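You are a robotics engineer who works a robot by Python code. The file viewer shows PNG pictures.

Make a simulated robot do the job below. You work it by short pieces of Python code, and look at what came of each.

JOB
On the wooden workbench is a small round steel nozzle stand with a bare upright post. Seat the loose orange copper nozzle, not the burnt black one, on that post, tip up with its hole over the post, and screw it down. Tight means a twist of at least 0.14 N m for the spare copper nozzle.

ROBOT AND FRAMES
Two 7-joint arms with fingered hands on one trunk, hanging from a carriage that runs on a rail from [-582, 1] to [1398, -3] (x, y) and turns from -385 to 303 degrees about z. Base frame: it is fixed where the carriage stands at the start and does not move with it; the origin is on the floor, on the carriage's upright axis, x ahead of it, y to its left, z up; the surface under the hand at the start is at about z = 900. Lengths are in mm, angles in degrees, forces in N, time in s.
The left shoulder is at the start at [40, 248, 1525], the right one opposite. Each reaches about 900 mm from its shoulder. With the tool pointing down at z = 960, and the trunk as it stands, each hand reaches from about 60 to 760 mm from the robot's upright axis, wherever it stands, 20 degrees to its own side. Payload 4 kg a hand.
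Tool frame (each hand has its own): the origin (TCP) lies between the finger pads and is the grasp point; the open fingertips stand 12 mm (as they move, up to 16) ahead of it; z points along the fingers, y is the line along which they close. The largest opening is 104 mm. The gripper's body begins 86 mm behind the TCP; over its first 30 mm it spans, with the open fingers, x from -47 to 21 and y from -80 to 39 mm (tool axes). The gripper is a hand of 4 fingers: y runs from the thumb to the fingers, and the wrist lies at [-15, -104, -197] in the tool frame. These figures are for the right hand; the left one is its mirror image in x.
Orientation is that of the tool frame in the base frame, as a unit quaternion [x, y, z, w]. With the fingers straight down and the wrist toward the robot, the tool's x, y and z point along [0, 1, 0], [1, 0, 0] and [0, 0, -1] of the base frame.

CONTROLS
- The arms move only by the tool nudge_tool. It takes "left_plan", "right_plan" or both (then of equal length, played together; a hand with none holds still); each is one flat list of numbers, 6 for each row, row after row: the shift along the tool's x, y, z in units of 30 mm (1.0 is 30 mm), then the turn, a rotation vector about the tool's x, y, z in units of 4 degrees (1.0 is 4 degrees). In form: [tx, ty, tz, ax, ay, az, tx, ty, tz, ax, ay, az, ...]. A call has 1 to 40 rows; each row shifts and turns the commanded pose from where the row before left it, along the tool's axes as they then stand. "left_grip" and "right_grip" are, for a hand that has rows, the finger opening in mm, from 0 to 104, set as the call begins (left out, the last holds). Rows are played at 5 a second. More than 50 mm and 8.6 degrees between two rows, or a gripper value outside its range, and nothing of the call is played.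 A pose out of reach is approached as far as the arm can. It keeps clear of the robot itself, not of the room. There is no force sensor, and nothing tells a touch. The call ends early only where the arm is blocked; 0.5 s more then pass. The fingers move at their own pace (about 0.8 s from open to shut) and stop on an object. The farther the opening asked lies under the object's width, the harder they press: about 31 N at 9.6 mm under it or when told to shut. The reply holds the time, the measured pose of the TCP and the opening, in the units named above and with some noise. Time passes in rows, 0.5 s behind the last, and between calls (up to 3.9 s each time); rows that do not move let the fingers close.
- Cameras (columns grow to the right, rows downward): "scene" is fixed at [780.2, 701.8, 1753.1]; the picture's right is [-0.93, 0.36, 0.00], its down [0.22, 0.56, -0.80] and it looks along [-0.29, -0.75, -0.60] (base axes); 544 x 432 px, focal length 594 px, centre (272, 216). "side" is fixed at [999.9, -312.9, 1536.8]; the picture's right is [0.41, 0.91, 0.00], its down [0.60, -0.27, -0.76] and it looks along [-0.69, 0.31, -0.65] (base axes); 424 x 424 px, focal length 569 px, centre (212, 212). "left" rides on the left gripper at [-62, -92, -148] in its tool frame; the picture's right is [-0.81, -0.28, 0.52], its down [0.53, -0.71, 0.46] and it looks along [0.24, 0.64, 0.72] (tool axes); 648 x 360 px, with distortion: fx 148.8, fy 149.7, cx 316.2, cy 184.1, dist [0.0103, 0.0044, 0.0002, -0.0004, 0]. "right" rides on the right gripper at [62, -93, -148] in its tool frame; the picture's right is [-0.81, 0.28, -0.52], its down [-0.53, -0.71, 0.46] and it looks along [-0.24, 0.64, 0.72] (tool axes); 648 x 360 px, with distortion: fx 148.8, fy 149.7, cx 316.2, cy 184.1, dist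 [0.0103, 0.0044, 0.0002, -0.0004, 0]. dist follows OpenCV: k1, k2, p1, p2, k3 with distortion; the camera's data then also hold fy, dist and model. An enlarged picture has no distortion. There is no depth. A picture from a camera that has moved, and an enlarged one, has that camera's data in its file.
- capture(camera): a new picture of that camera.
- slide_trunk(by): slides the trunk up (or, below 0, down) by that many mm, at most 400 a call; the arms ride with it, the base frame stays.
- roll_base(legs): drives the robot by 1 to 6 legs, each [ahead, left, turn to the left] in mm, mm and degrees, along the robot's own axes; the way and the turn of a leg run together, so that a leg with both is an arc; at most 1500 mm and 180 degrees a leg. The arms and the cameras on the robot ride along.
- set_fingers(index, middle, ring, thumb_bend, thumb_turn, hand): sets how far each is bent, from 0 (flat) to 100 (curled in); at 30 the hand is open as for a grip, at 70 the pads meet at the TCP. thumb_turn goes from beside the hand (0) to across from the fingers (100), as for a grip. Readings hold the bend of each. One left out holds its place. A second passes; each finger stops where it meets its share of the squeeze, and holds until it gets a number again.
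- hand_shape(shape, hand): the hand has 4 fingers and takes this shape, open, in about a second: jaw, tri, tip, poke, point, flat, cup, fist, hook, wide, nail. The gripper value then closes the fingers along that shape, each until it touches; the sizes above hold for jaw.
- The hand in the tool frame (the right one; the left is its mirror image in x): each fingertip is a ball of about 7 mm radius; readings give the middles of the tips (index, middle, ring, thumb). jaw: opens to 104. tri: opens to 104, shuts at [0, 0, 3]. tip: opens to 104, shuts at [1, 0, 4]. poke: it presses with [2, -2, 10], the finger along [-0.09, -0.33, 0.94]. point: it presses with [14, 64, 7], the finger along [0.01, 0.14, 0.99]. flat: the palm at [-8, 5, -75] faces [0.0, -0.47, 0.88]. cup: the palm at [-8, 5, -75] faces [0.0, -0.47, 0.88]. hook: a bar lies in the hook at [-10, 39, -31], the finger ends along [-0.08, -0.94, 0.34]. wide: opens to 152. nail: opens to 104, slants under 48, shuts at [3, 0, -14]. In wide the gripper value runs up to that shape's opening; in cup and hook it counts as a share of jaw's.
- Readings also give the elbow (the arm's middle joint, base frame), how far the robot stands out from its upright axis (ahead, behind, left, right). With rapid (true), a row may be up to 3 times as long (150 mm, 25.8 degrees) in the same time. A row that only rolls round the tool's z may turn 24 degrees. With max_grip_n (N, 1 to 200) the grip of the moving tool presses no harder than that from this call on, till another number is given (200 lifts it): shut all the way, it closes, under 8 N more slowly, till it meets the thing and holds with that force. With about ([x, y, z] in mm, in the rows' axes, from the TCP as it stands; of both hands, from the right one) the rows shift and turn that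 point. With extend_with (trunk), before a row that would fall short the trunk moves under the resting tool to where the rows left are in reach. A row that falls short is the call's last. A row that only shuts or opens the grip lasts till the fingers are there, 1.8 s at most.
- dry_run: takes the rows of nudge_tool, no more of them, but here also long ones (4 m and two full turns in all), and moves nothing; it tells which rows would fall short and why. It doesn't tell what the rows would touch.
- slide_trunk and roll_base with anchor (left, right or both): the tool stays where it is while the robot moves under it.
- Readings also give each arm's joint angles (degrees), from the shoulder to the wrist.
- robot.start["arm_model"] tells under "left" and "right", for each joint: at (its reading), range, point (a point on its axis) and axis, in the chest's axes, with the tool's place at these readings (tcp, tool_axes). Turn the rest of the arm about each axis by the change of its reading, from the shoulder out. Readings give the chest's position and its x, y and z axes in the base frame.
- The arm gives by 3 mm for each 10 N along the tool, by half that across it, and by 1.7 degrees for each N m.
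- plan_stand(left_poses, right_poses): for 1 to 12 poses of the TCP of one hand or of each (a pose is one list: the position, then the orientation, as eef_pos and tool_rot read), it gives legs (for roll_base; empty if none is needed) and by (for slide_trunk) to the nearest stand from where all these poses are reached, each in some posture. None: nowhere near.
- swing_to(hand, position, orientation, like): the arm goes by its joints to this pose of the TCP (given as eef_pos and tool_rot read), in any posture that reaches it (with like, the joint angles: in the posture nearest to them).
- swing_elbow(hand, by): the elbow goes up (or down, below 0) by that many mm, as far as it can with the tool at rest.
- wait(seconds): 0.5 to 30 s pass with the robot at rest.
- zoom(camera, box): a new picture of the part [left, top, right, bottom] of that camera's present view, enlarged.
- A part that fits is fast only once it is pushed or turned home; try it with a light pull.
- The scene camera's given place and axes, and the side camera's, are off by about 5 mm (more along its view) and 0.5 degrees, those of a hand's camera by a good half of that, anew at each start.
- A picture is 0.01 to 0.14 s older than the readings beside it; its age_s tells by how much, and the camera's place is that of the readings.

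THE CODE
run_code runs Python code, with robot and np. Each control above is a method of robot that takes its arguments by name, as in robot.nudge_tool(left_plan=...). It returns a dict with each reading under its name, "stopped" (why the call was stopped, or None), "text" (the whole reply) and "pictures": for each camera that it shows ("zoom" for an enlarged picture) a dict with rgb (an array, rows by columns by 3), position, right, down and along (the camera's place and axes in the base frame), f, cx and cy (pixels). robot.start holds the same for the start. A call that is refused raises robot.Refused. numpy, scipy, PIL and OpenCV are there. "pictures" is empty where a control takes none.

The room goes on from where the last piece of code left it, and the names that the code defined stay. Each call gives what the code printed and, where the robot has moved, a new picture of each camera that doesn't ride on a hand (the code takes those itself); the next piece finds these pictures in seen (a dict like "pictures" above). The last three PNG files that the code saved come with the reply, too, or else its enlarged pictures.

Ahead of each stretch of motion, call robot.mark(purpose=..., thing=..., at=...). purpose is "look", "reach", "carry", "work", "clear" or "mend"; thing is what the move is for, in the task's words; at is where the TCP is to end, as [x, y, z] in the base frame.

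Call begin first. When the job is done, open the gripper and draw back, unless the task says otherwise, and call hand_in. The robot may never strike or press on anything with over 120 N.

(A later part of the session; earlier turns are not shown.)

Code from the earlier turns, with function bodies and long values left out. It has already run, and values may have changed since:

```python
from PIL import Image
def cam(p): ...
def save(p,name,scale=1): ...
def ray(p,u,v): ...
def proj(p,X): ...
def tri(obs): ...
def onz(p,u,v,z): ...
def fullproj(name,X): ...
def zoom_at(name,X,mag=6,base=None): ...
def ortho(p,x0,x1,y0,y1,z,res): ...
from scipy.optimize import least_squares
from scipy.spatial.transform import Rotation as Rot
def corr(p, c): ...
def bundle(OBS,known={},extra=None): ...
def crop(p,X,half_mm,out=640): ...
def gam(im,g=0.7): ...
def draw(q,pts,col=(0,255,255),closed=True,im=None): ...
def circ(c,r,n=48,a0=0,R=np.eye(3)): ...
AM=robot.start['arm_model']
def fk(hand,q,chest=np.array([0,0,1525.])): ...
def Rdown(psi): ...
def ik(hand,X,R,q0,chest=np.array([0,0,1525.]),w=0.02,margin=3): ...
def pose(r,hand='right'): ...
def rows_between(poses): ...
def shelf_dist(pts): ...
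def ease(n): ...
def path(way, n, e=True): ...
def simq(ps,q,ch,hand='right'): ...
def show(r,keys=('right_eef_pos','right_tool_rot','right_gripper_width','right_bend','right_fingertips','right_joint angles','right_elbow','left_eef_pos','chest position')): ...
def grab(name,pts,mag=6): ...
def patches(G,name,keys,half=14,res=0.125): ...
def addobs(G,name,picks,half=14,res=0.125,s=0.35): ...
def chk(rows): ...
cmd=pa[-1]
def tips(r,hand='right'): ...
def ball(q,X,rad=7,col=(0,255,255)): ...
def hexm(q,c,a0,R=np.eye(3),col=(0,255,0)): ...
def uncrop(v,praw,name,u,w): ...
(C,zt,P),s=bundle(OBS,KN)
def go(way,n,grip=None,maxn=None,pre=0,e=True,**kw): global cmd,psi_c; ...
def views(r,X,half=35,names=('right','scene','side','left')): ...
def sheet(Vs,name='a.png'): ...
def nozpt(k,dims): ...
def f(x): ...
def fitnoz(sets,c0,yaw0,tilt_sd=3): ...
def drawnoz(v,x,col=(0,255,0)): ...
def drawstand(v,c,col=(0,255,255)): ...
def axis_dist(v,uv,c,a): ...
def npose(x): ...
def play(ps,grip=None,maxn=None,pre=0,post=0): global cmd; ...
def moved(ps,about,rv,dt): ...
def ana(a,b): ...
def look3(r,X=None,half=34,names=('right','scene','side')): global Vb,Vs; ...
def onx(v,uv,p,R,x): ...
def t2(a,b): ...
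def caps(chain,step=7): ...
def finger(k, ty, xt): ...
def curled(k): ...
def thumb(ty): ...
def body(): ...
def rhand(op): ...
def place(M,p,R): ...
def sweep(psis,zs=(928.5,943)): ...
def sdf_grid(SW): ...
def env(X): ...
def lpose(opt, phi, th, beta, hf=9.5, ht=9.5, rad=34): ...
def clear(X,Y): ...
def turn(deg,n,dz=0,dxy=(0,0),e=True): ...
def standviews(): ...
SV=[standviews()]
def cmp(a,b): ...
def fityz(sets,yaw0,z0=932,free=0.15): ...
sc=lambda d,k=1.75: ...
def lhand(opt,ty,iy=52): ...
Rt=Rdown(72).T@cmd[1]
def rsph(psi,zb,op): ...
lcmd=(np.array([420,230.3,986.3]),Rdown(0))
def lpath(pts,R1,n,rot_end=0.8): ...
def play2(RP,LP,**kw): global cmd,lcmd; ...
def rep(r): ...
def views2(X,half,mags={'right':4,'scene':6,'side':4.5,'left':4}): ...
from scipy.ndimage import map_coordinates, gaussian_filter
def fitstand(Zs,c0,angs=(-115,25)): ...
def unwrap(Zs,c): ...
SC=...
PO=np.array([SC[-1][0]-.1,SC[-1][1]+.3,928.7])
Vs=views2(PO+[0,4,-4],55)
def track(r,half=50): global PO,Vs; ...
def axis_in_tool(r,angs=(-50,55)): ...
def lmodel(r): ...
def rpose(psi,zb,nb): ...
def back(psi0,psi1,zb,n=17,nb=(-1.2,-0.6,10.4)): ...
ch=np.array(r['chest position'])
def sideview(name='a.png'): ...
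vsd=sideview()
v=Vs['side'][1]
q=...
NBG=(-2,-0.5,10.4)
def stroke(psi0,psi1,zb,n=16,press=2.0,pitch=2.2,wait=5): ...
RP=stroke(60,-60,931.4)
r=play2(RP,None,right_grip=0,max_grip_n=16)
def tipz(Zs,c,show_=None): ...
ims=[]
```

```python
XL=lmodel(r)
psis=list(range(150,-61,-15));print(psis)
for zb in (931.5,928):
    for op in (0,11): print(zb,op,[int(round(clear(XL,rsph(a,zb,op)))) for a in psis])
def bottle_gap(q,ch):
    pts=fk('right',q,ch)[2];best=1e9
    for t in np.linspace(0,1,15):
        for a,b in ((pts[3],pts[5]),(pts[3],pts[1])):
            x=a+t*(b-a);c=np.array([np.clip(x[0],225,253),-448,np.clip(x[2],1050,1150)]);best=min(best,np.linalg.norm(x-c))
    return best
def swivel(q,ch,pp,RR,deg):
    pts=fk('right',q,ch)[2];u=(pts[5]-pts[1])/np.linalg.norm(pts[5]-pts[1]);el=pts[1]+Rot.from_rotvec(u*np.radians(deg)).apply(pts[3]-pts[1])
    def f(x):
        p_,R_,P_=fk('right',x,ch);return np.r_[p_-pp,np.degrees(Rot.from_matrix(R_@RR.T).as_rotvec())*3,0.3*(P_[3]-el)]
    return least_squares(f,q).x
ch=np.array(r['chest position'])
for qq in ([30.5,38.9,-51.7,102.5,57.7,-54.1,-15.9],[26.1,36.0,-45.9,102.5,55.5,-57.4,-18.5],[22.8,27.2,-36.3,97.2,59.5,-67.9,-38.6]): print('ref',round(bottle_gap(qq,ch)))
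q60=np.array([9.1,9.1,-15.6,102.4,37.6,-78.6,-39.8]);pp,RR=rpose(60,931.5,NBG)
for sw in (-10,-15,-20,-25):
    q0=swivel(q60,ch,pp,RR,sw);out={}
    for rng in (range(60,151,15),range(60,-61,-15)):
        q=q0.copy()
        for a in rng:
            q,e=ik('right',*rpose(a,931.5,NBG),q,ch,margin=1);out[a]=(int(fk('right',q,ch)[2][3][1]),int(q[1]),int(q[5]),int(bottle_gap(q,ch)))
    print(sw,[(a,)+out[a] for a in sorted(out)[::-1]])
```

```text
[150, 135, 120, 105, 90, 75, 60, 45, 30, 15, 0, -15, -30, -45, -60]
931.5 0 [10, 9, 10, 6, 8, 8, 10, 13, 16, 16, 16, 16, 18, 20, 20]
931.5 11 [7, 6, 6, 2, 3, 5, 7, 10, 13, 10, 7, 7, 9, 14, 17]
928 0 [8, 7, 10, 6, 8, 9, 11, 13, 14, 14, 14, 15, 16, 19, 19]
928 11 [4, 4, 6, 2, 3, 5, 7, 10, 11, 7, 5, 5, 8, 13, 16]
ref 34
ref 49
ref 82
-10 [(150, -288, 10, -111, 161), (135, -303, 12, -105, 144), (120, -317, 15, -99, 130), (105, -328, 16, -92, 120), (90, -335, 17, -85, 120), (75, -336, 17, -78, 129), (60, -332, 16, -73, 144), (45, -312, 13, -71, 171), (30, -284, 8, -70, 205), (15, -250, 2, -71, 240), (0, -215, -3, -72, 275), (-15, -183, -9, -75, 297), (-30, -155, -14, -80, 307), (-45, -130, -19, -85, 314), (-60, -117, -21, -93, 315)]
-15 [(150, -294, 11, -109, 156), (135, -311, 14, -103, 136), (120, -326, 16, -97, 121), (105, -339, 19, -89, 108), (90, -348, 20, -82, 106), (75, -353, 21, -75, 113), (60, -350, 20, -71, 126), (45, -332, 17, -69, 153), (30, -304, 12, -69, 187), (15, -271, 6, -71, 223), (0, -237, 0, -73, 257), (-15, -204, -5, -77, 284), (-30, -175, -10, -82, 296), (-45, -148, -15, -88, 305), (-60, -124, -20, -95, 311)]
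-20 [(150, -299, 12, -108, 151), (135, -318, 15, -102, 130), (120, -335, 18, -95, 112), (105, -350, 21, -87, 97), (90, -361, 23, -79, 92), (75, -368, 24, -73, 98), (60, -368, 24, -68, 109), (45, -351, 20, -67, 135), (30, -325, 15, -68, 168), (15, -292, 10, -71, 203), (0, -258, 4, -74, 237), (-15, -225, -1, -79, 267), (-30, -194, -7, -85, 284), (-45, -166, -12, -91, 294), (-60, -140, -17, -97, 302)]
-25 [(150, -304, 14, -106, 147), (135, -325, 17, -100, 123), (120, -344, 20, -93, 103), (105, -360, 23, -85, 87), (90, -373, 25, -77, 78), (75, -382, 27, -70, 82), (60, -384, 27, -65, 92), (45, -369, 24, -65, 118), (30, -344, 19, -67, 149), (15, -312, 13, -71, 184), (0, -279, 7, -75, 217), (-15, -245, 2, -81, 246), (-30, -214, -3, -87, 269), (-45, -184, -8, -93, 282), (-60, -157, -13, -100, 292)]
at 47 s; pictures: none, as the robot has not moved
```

```python
Rt=Rdown(0).T@Rot.from_rotvec(np.radians([0,0,0])).as_matrix()@Rdown(0)@Rt
print('tilt axis in tool',Rt.T@np.array([0,0,1.]))
def back(psi0,psi1,zb,n,nb=(-1.0,0.0,10.0),opening=True):
    tgt0=rpose(psi0,zb,nb)
    ps=[(cmd[0]+(tgt0[0]-cmd[0])*np.array([0.2,0.2,0.6]),cmd[1]),tgt0] if opening else []
    l=np.linspace(0,1,n+1)[1:];ts=0.8*l+0.2*l*l*(3-2*l)
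    return ps+[rpose(psi0+(psi1-psi0)*t,zb,nb) for t in ts]
ZB=931.6
RP=back(-60,0,ZB,8)
print(chk(rows_between([cmd]+RP)))
robot.mark(purpose='work',thing='orange copper nozzle (wind back for the next stroke)',at=[float(x) for x in RP[-1][0].round(1)])
r=play2(RP,None,right_grip=32)
q=np.array(r['right_joint angles']);ch=np.array(r['chest position'])
for sw in (10,20,25,30,35):
    q0=swivel(q,ch,*fk('right',q,ch)[:2],sw);e0=fk('right',q0,ch)[2][3];g=[]
    for a in range(0,139,10):
        q0,e=ik('right',*rpose(a,ZB,NBG),q0,ch,margin=1);g.append(bottle_gap(q0,ch))
    print(sw,e0,e0[2]-fk('right',q,ch)[2][3][2],round(min(g)),q0.round())
```

```text
tilt axis in tool [-0.01 -0.04  1.  ]
(np.float64(1.8076939928786164), np.float64(8.203125000000005))
t 49.7 stopped None
  right [489.1 -87.8 940.8] meas-cmd [ 0.41 -0.76 -0.6 ] rot err [0.1  0.23 0.17] w 33.5 [58.0, 57.0, 95.0, 56.0, 100.0] [[9.7, 22.7, 3.5], [-8.1, 24.3, 4.4], [-25.1, -6.8, -55.6], [0.6, -24.2, 2.8]]
  left [490.4 -78.2 919.5] meas-cmd [0.04 1.69 0.24] rot err [-0.04 -0.2  -0.34] w 121.7 [0.0, 55.0, 100.0, 36.0, 100.0] [[-12.3, 94.6, -23.2], [11.6, 25.3, 4.7], [25.2, -9.2, -62.9], [2.4, -39.0, 3.2]]
  psi 0.2 [14.1, 23.0, -43.0, 111.3, -1.4, -77.4, 48.3] [135.8, -354.2, 1071.9] [-0.0, -0.6, 1365.6]
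10 [ 110.57 -323.23 1056.22] -17.229369005597164 57 [ 43.  21. -50.  71.  83. -95. -94.]
20 [  87.06 -285.87 1045.23] -28.223603337195755 81 [ 41.  18. -44.  71.  78. -98. -95.]
25 [  76.46 -265.96 1042.18] -31.270442419734763 94 [  39.   17.  -41.   71.   75. -100.  -95.]
30 [  66.74 -245.42 1040.8 ] -32.64867357451112 107 [  38.   15.  -38.   71.   72. -102.  -96.]
35 [  57.97 -224.41 1041.1 ] -32.347808527064444 119 [  37.   14.  -35.   71.   69. -103.  -96.]
at 50 s; pictures: scene, side
```

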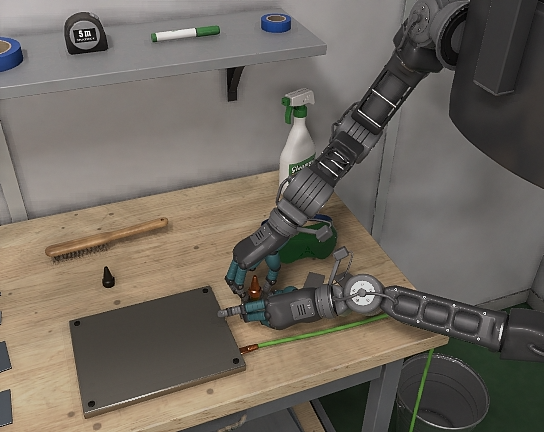

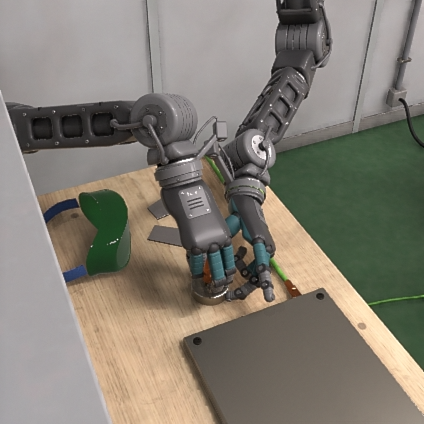

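```python
r=robot.swing_elbow(hand='right',by=-36);rep(r)
def predict(r,psis):
    q=np.array(r['right_joint angles']);ch=np.array(r['chest position']);o=[]
    for a in psis:
        q,e=ik('right',*rpose(a,ZB,NBG),q,ch,margin=1);o.append((int(a),int(fk('right',q,ch)[2][3][1]),int(bottle_gap(q,ch)),shelf_dist(fk('right',q,ch)[2])))
    print(o);return min(x[2] for x in o)
predict(r,range(0,141,10))
```

```text
t 50.8 stopped None
  right [489.2 -88.  940.8] meas-cmd [ 0.51 -0.96 -0.6 ] rot err [ 0.19  0.32 -0.16] w 33.5 [58.0, 57.0, 95.0, 56.0, 100.0] [[9.7, 22.7, 3.5], [-8.1, 24.3, 4.4], [-25.1, -6.8, -55.6], [0.6, -24.2, 2.8]]
  left [490.7 -78.4 919.5] meas-cmd [0.34 1.49 0.24] rot err [-0.04 -0.2  -0.34] w 121.8 [0.0, 55.0, 100.0, 36.0, 100.0] [[-12.3, 94.6, -23.2], [11.6, 25.3, 4.7], [25.2, -9.2, -62.9], [2.4, -39.0, 3.2]]
  psi -0.2 [1.8, 5.9, -27.0, 111.3, -11.5, -75.2, 28.6] [76.9, -265.8, 1043.4] [-0.0, -0.8, 1365.7]
[(0, -267, 229, 208), (10, -291, 205, 205), (20, -313, 182, 201), (30, -333, 160, 196), (40, -350, 140, 191), (50, -361, 123, 185), (60, -367, 110, 179), (70, -368, 101, 172), (80, -366, 95, 164), (90, -362, 91, 155), (100, -355, 94, 145), (110, -346, 101, 135), (120, -336, 111, 125), (130, -324, 123, 115), (140, -312, 136, 105)]
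at 51 s; pictures: scene, side
```

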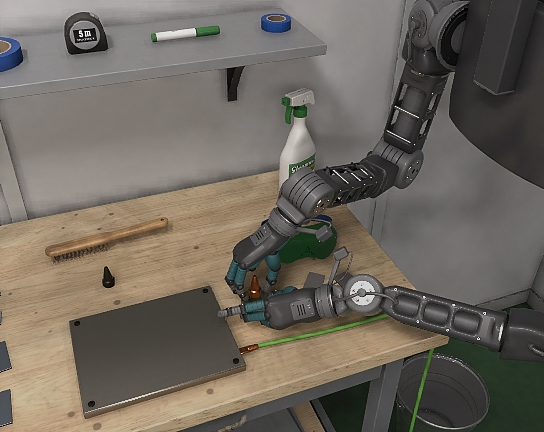

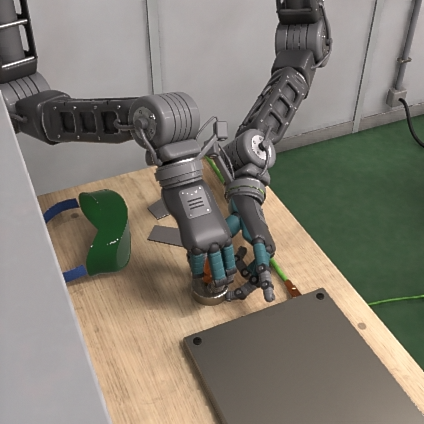

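```python
RP=back(0,90,ZB,12,opening=False)
robot.mark(purpose='work',thing='orange copper nozzle (wind back for the next stroke)',at=[float(x) for x in RP[-1][0].round(1)])
r=play2(RP,None)
print('bottle gap',bottle_gap(r['right_joint angles'],np.array(r['chest position'])))
save(robot.zoom(camera='scene',box=[230,60,400,210])['pictures']['zoom'],'a.png',1)
Vs=views2(PO+[0,35,40],60);sheet(Vs,'c.png')
vsd=sideview('b.png')
```

```text
t 53.7 stopped None
  right [489.  -88.3 941.3] meas-cmd [ 0.81  0.06 -0.1 ] rot err [0.41 0.14 0.  ] w 33.5 [58.0, 57.0, 95.0, 56.0, 100.0] [[9.7, 22.7, 3.5], [-8.1, 24.3, 4.4], [-25.1, -6.8, -55.6], [0.6, -24.2, 2.8]]
  left [490.5 -78.1 919.4] meas-cmd [0.14 1.79 0.14] rot err [-0.04 -0.2  -0.34] w 121.7 [0.0, 55.0, 100.0, 36.0, 100.0] [[-12.3, 94.6, -23.2], [11.6, 25.3, 4.7], [25.2, -9.2, -62.9], [2.3, -38.4, 4.0]]
  psi 90.0 [27.8, 26.8, -37.3, 90.0, 71.0, -76.1, -58.6] [201.4, -374.9, 1113.8] [-0.1, -0.5, 1365.5]
bottle gap 73.73845923893678
at 54 s; pictures: scene, side, a.png, c.png, b.png
```

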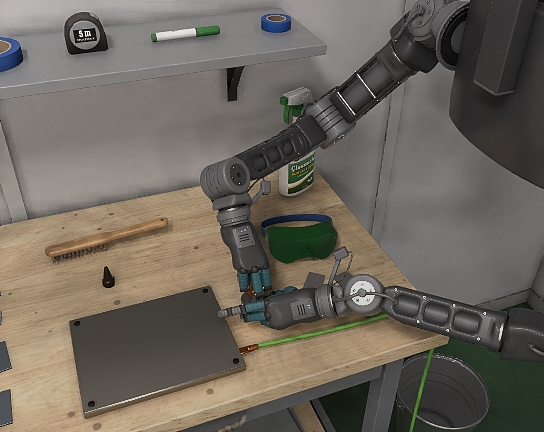

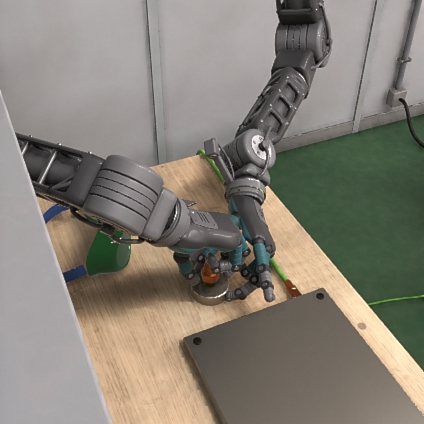

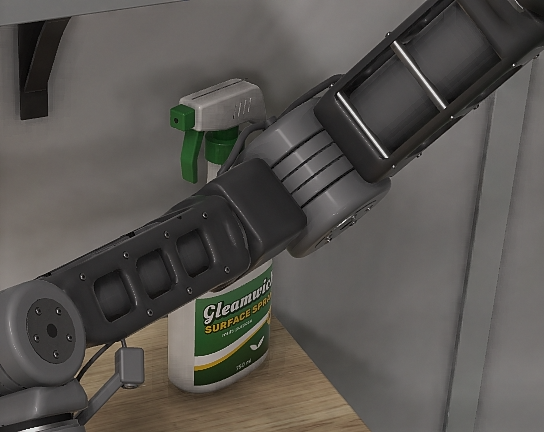

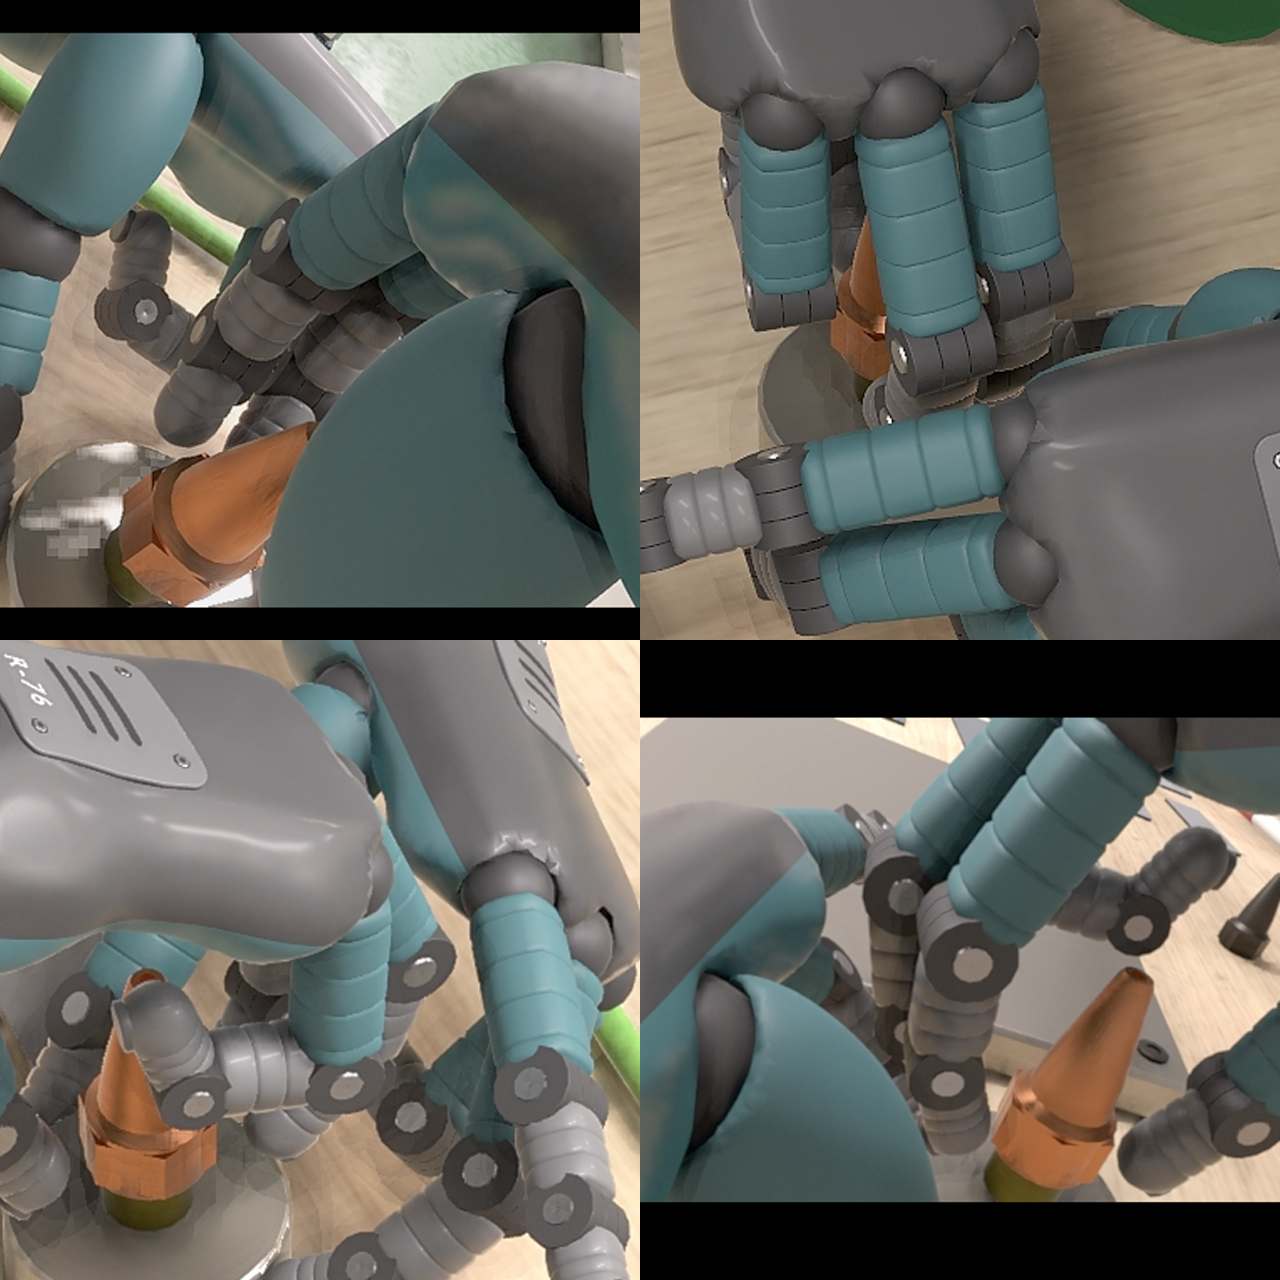

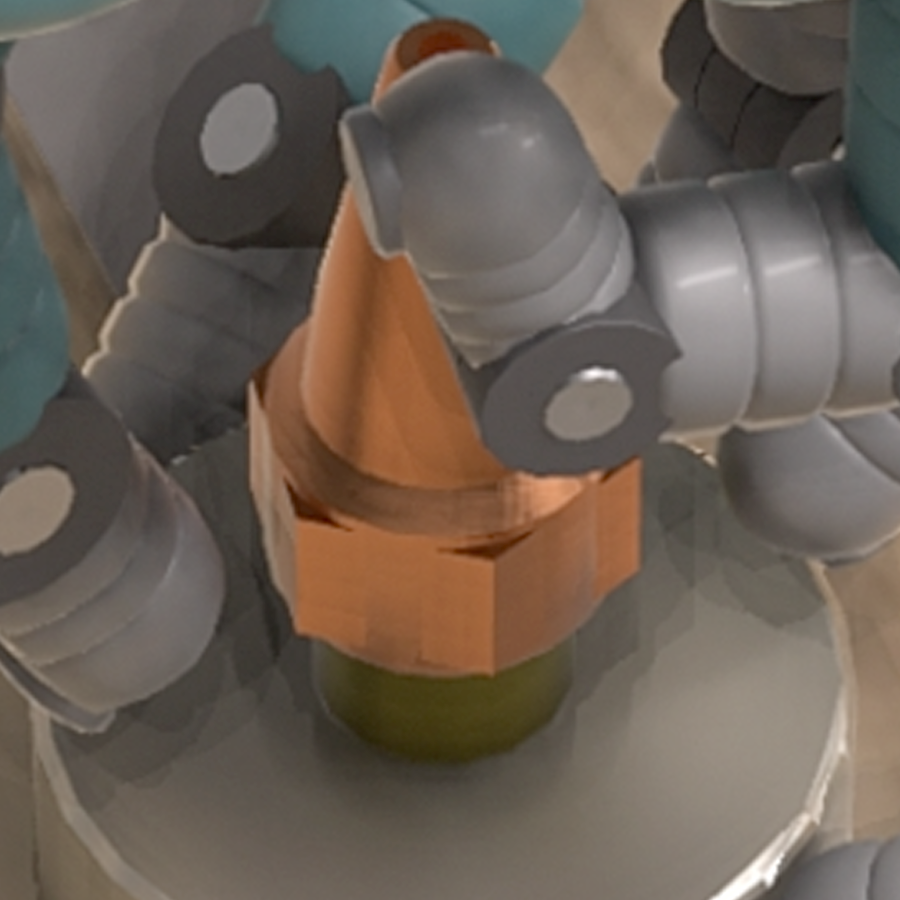

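```python
robot.mark(purpose='mend',thing='spray bottle (elbow clear of it)',at=[float(x) for x in pose(r)[0]])
r=robot.swing_elbow(hand='right',by=-40);rep(r)
save(robot.zoom(camera='scene',box=[230,60,400,210])['pictures']['zoom'],'a.png',1)
def simcycle(ch,q,lo=-60,hi=90,j2=-1.4,yaw=0):
    Q=Rot.from_euler('z',yaw,degrees=True).as_matrix();rg=np.array(AM['right']['range'],float);lb=rg[:,0]+3;ub=rg[:,1]-3;lb[1]=j2
    def solve(a,q0):
        pp,RR=rpose(a,ZB,NBG);pp=Q.T@(pp-ch);RR=Q.T@RR
        def f(q):
            p_,R_,_=fk('right',q,np.zeros(3));return np.r_[p_-pp,np.degrees(Rot.from_matrix(R_@RR.T).as_rotvec())*3,.02*(q-q0)]
        s=least_squares(f,np.clip(q0,lb+.01,ub-.01),bounds=(lb,ub));return s.x,np.linalg.norm(s.fun[:6])
    def gaps(q):
        pts=fk('right',q,np.zeros(3))[2]@Q.T+ch;best=1e9
        for t in np.linspace(0,1,15):
            for a,b in ((pts[3],pts[5]),(pts[3],pts[1])):
                x=a+t*(b-a);c=np.array([np.clip(x[0],225,253),-448,np.clip(x[2],1050,1150)]);best=min(best,np.linalg.norm(x-c))
        return int(best),shelf_dist(pts),pts[3].round().astype(int).tolist()
    for a in np.linspace(hi,lo,11): q,e=solve(a,q)
    print('  at',lo,q.round(),round(e,1))
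    o=[]
    for a in np.arange(lo,hi+1,15):
        q,e=solve(a,q)
        if a>=30 and (a-lo)%30==0 or a==hi: o.append((int(a),round(e),)+gaps(q))
    print('  ',o)
q=np.array(r['right_joint angles'])
for cx,yaw in ((0,0),(-60,0),(-100,0),(-130,0),(0,15),(-80,15),(-130,15),(-130,25),(-170,25)):
    print(cx,yaw);simcycle(np.array([cx,0,1365.]),q,hi=120,yaw=yaw)
```

```text
t 54.8 stopped None
  right [487.3 -89.  940.6] meas-cmd [-0.89 -0.64 -0.8 ] rot err [ 0.41  0.03 -0.23] w 33.5 [58.0, 57.0, 95.0, 56.0, 100.0] [[9.7, 22.7, 3.5], [-8.1, 24.3, 4.4], [-25.1, -6.8, -55.6], [0.6, -24.2, 2.8]]
  left [490.7 -78.3 919.4] meas-cmd [0.34 1.59 0.14] rot err [-0.04 -0.2  -0.34] w 121.7 [0.0, 55.0, 100.0, 36.0, 100.0] [[-12.3, 94.6, -23.2], [11.6, 25.3, 4.7], [25.2, -9.2, -62.9], [2.3, -38.4, 4.0]]
  psi 89.8 [19.8, 13.3, -20.2, 90.0, 56.3, -88.8, -65.0] [174.1, -314.9, 1076.8] [-0.0, -0.7, 1365.8]
0 0
  at -60 [  17.   -1.  -39.   93.  -32. -109.   88.] 0.0
   [(30, 0, 75, 169, [156, -411, 1107]), (60, 0, 42, 150, [184, -429, 1135]), (90, 0, 41, 130, [218, -407, 1143]), (120, 0, 81, 104, [261, -367, 1158])]
-60 0
  at -60 [  27.   -1.  -40.   80.  -24. -106.   91.] 0.0
   [(30, 0, 97, 184, [139, -395, 1121]), (60, 0, 74, 171, [162, -402, 1142]), (90, 0, 81, 150, [196, -372, 1155]), (120, 0, 130, 113, [239, -321, 1181])]
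-100 0
  at -60 [  35.   -1.  -43.   70.  -17. -103.   94.] 0.0
   [(30, 0, 110, 176, [129, -384, 1137]), (60, 0, 96, 164, [149, -382, 1154]), (90, 0, 114, 147, [184, -343, 1170]), (120, 0, 186, 103, [227, -272, 1213])]
-130 0
  at -60 [ 42.  -1. -47.  61. -10. -99.  97.] 0.0
   [(30, 0, 119, 165, [124, -377, 1155]), (60, 0, 113, 154, [141, -367, 1168]), (90, 0, 145, 132, [176, -317, 1189]), (120, 8, 254, 108, [215, -215, 1256])]
0 15
  at -60 [   3.   -1.  -21.  106.  -42. -109.   82.] 0.0
   [(30, 0, 67, 132, [162, -417, 1105]), (60, 0, 19, 112, [202, -448, 1144]), (90, 0, 17, 97, [237, -430, 1146]), (120, 0, 60, 81, [279, -394, 1146])]
-80 15
  at -60 [  15.   -1.  -17.   92.  -38. -104.   81.] 0.0
   [(30, 0, 117, 193, [127, -377, 1094]), (60, 0, 81, 173, [158, -396, 1119]), (90, 0, 79, 150, [197, -374, 1130]), (120, 0, 113, 121, [242, -335, 1148])]
-130 15
  at -60 [  23.   -1.  -15.   81.  -35. -101.   82.] 0.0
   [(30, 0, 145, 202, [108, -352, 1095]), (60, 0, 118, 187, [137, -362, 1116]), (90, 0, 121, 170, [178, -336, 1136]), (120, 0, 158, 130, [226, -291, 1169])]
-130 25
  at -60 [  15.   -1.   -1.   92.  -41. -101.   77.] 0.0
   [(30, 0, 150, 208, [105, -346, 1085]), (60, 0, 114, 189, [139, -366, 1110]), (90, 0, 109, 163, [183, -346, 1125]), (120, 0, 138, 133, [231, -309, 1146])]
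-170 25
  at -60 [ 22.  -1.   1.  83. -41. -97.  76.] 0.0
   [(30, 0, 178, 213, [90, -318, 1082]), (60, 0, 146, 195, [123, -332, 1105]), (90, 0, 147, 180, [169, -312, 1128]), (120, 0, 177, 141, [219, -271, 1163])]
at 55 s; pictures: scene, side, a.png
```

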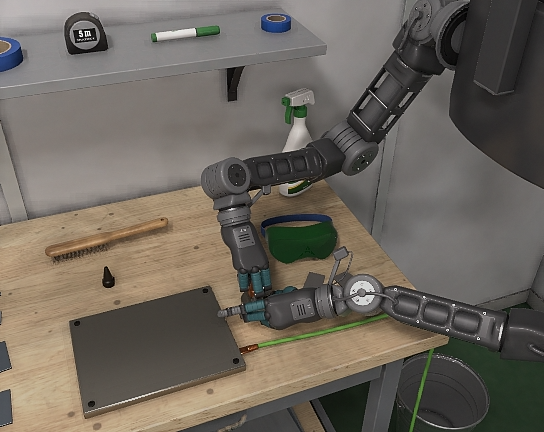

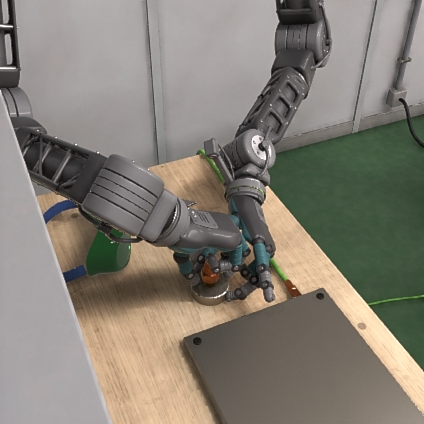

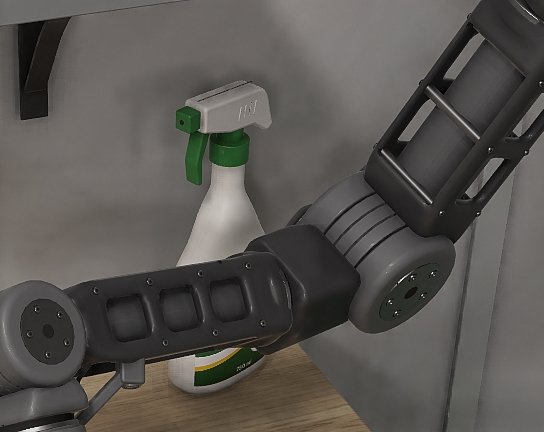

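```python
for hand in ('left','right'):
    q=np.array(r[hand+'_joint angles']);pp,RR=pose(r,hand)
    for cx in (0,-45,-90,-135):
        c_=np.array([cx,0,1365.5]);q,e=ik(hand,pp,RR,q,c_,margin=1);print(hand,cx,q.round(),round(e,1),fk(hand,q,c_)[2][3].round())
print(robot.plan_stand(left_poses=[list(r['left_eef_pos'])+list(r['left_tool_rot'])],right_poses=[list(r['right_eef_pos'])+list(r['right_tool_rot'])])['text'])
```

```text
left 0 [  4.  13. -47.  94. -35. -25. 113.] 0.0 [  81.  301. 1046.]
left -45 [ 11.  12. -47.  87. -31. -23. 113.] 0.0 [  74.  293. 1053.]
left -90 [ 17.  10. -48.  79. -27. -20. 113.] 0.0 [  67.  282. 1063.]
left -135 [ 24.   7. -48.  69. -25. -17. 114.] 0.0 [  58.  266. 1078.]
right 0 [ 20.  13. -20.  90.  56. -89. -65.] 0.0 [ 174. -313. 1075.]
right -45 [ 27.  11. -20.  79.  57. -88. -69.] 0.0 [ 167. -300. 1093.]
right -90 [ 35.   8. -21.  65.  57. -86. -74.] 0.0 [ 161. -284. 1120.]
right -135 [ 46.   5. -21.  47.  57. -83. -80.] 0.0 [ 157. -265. 1160.]
legs: []
by: 0.0
at 55 s; pictures: scene, side
```

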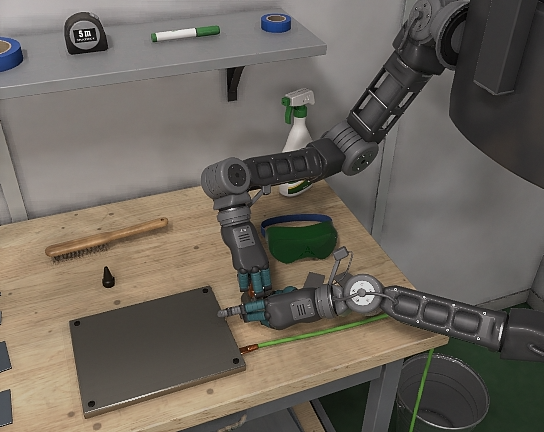

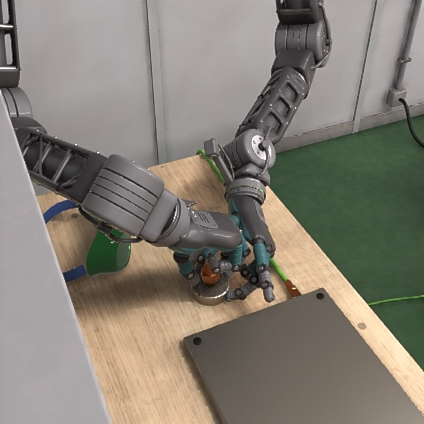

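```python
robot.mark(purpose='mend',thing='spray bottle (stand back so the elbow clears it)',at=[float(x) for x in pose(r)[0]])
r=robot.roll_base(legs=[[-135,0,0]],anchor='both');rep(r);print(r['text'])
track(r)
```

```text
t 58.1 stopped None
  right [485.3 -89.9 941.4] meas-cmd [-2.89 -1.54 -0.  ] rot err [ 0.29  0.03 -0.23] w 33.5 [58.0, 57.0, 95.0, 56.0, 100.0] [[9.7, 22.7, 3.5], [-8.1, 24.3, 4.4], [-25.1, -6.8, -55.6], [0.6, -24.2, 2.8]]
  left [487.6 -82.3 919. ] meas-cmd [-2.76 -2.41 -0.26] rot err [-0.04 -0.2  -0.34] w 120.7 [0.0, 55.0, 100.0, 36.0, 100.0] [[-12.3, 94.6, -23.2], [11.6, 25.3, 4.7], [25.2, -9.2, -62.9], [2.3, -38.4, 4.0]]
  psi 89.8 [46.0, 4.9, -21.3, 47.2, 57.6, -83.0, -80.0] [158.0, -265.7, 1157.9] [-136.9, -0.1, 1364.5]
time: 58.1
left_eef_pos: [487.6, -82.3, 919.0]
left_tool_rot: [0.539, 0.688, -0.233, 0.426]
left_gripper_width: 120.7
left_shape: fingers
left_bend: [0.0, 55.0, 100.0, 36.0, 100.0]
left_fingertips: [[-12.3, 94.6, -23.2], [11.6, 25.3, 4.7], [25.2, -9.2, -62.9], [2.3, -38.4, 4.0]]
left_joint angles: [23.7, 6.4, -47.1, 68.8, -23.8, -16.8, 111.4]
left_elbow: [54.7, 262.8, 1073.7]
right_eef_pos: [485.3, -89.9, 941.4]
right_tool_rot: [0.002, 1.0, 0.023, -0.005]
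right_gripper_width: 33.5
right_shape: tri
right_bend: [58.0, 57.0, 95.0, 56.0, 100.0]
right_fingertips: [[9.7, 22.7, 3.5], [-8.1, 24.3, 4.4], [-25.1, -6.8, -55.6], [0.6, -24.2, 2.8]]
right_joint angles: [46.0, 4.9, -21.3, 47.2, 57.6, -83.0, -80.0]
right_elbow: [158.0, -265.7, 1157.9]
trunk travel left (down, up): [-486.0, 277.0]
robot x, y, heading: [-134.3, 0.3, -0.1]
stands out: [716.0, 94.0, 343.0, 333.0]
chest position: [-136.9, -0.1, 1364.5]
chest axes: [[1.0, -0.0028, -0.0001], [0.0028, 1.0, 0.0001], [0.0001, -0.0001, 1.0]]
stand [487.05 -90.65]
left tips r,heading,h [(np.float64(31.4), 36, np.float64(10.3)), (np.float64(34.7), -171, np.float64(9.6))]
at 58 s; pictures: scene, side, c.png, b.png
```

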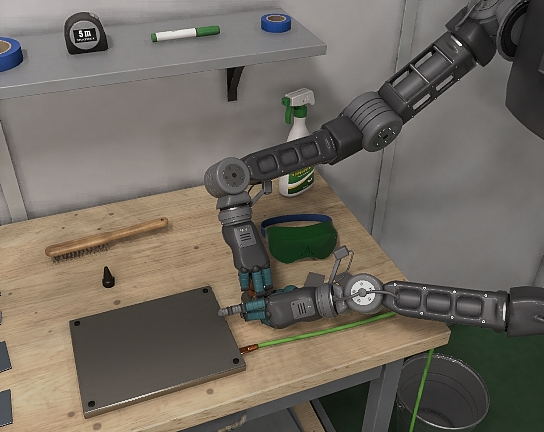

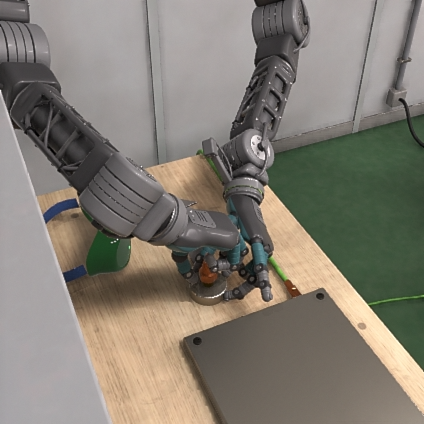

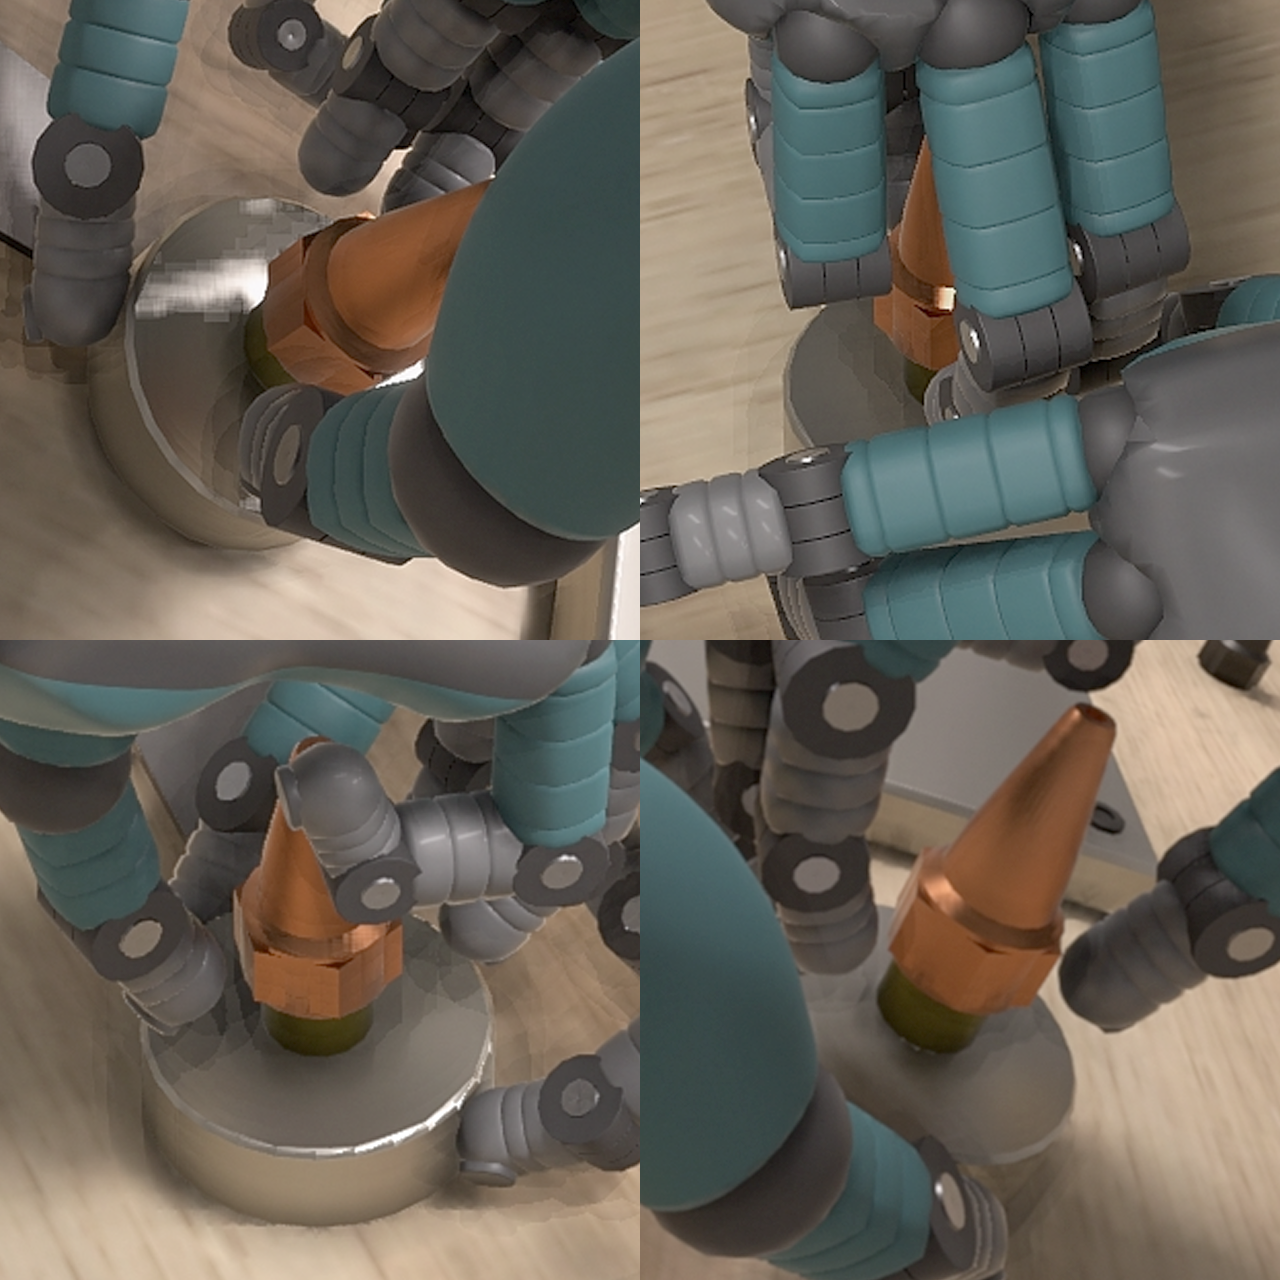

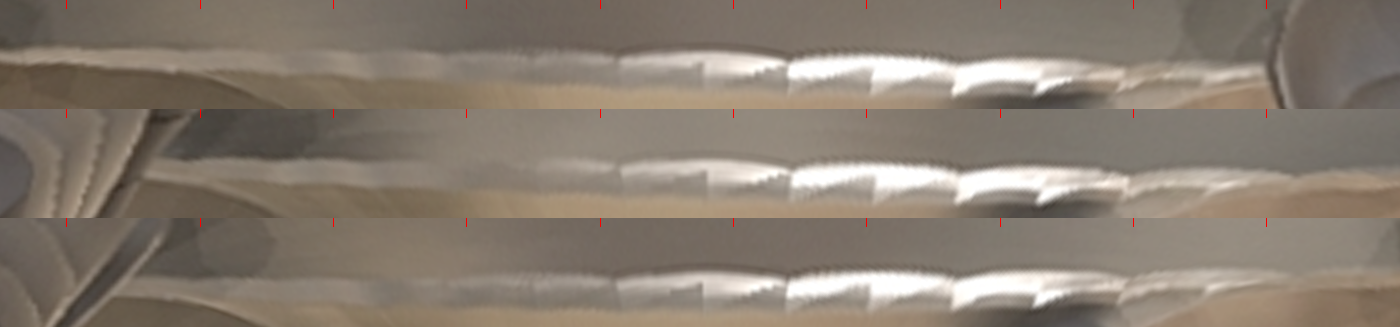

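```python
cmd=(cmd[0]+[-2.2,-2.0,0],cmd[1]);lcmd=(lcmd[0]+[-2.6,-3,0],lcmd[1])
ZB=931.6
RP=stroke(90,-60,ZB,n=20,press=1.8,pitch=1.3,wait=4)
print(RP[0][0]-cmd[0],chk(rows_between([cmd]+RP)),robot.dry_run(right_plan=rows_between([cmd]+RP))['text'].split('\n')[0])
robot.mark(purpose='work',thing='orange copper nozzle',at=[float(x) for x in RP[-1][0].round(1)])
r=play2(RP,None,right_grip=0,max_grip_n=16)
track(r)
def tiptop(Zs,c):
    w=crop(corr(Zs,C['scene']),[c[0],c[1],977.5],6,240);im=w['rgb'].astype(float)
    col=gaussian_filter(im[:,112:132,1].mean(1),1.5);d=-np.gradient(col);i=30+np.argmax(d[30:170])
    i=i+(d[i-1]-d[i+1])/(2*(d[i-1]-2*d[i]+d[i+1]))
    return -(i-80)/15.0,gam(w['rgb'])
ims=[]
for i in (0,4,7,9,len(SV)-1):
    z,im=tiptop(SV[i][0],SC[i+1]);print(i,round(z,2));ims.append(im)
Image.fromarray(np.hstack(ims)).save('a.png')
predict(r,range(-60,91,15))
```

```text
[-0.55 -0.22  0.43] (np.float64(0.9418558391578743), np.float64(8.428125000000009)) every row is in reach
t 64.3 stopped None
  right [489.7 -87.5 941.3] meas-cmd [0.67 2.26 1.81] rot err [ 0.23 -0.2  -0.31] w 15.8 [65.0, 66.0, 100.0, 62.0, 100.0] [[7.8, 12.8, 4.0], [-10.5, 12.8, 2.1], [-24.8, -3.9, -65.1], [0.0, -17.6, 1.6]]
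  left [488.1 -80.7 918.8] meas-cmd [ 0.34  2.19 -0.46] rot err [ 0.05 -0.07 -0.31] w 120.4 [0.0, 54.0, 100.0, 36.0, 100.0] [[-12.3, 94.6, -23.2], [12.0, 25.9, 6.5], [25.2, -9.2, -62.9], [2.3, -38.4, 4.0]]
  psi -60.3 [41.4, -3.2, -43.5, 60.1, -14.0, -97.8, 95.0] [134.6, -209.5, 1134.0] [-136.7, 0.0, 1364.8]
stand [487.7  -90.05]
left tips r,heading,h [(np.float64(32.2), 35, np.float64(8.9)), (np.float64(34.7), -172, np.float64(9.5))]
0 0.24
4 -0.39
7 -0.17
9 -0.69
11 -1.16
[(-60, -209, 255, 222), (-45, -242, 229, 223), (-30, -275, 205, 218), (-15, -305, 183, 208), (0, -332, 165, 196), (15, -354, 146, 183), (30, -367, 130, 172), (45, -368, 122, 165), (60, -357, 123, 160), (75, -337, 132, 151), (90, -308, 154, 134)]
at 64 s; pictures: scene, side, c.png, b.png, a.png
```

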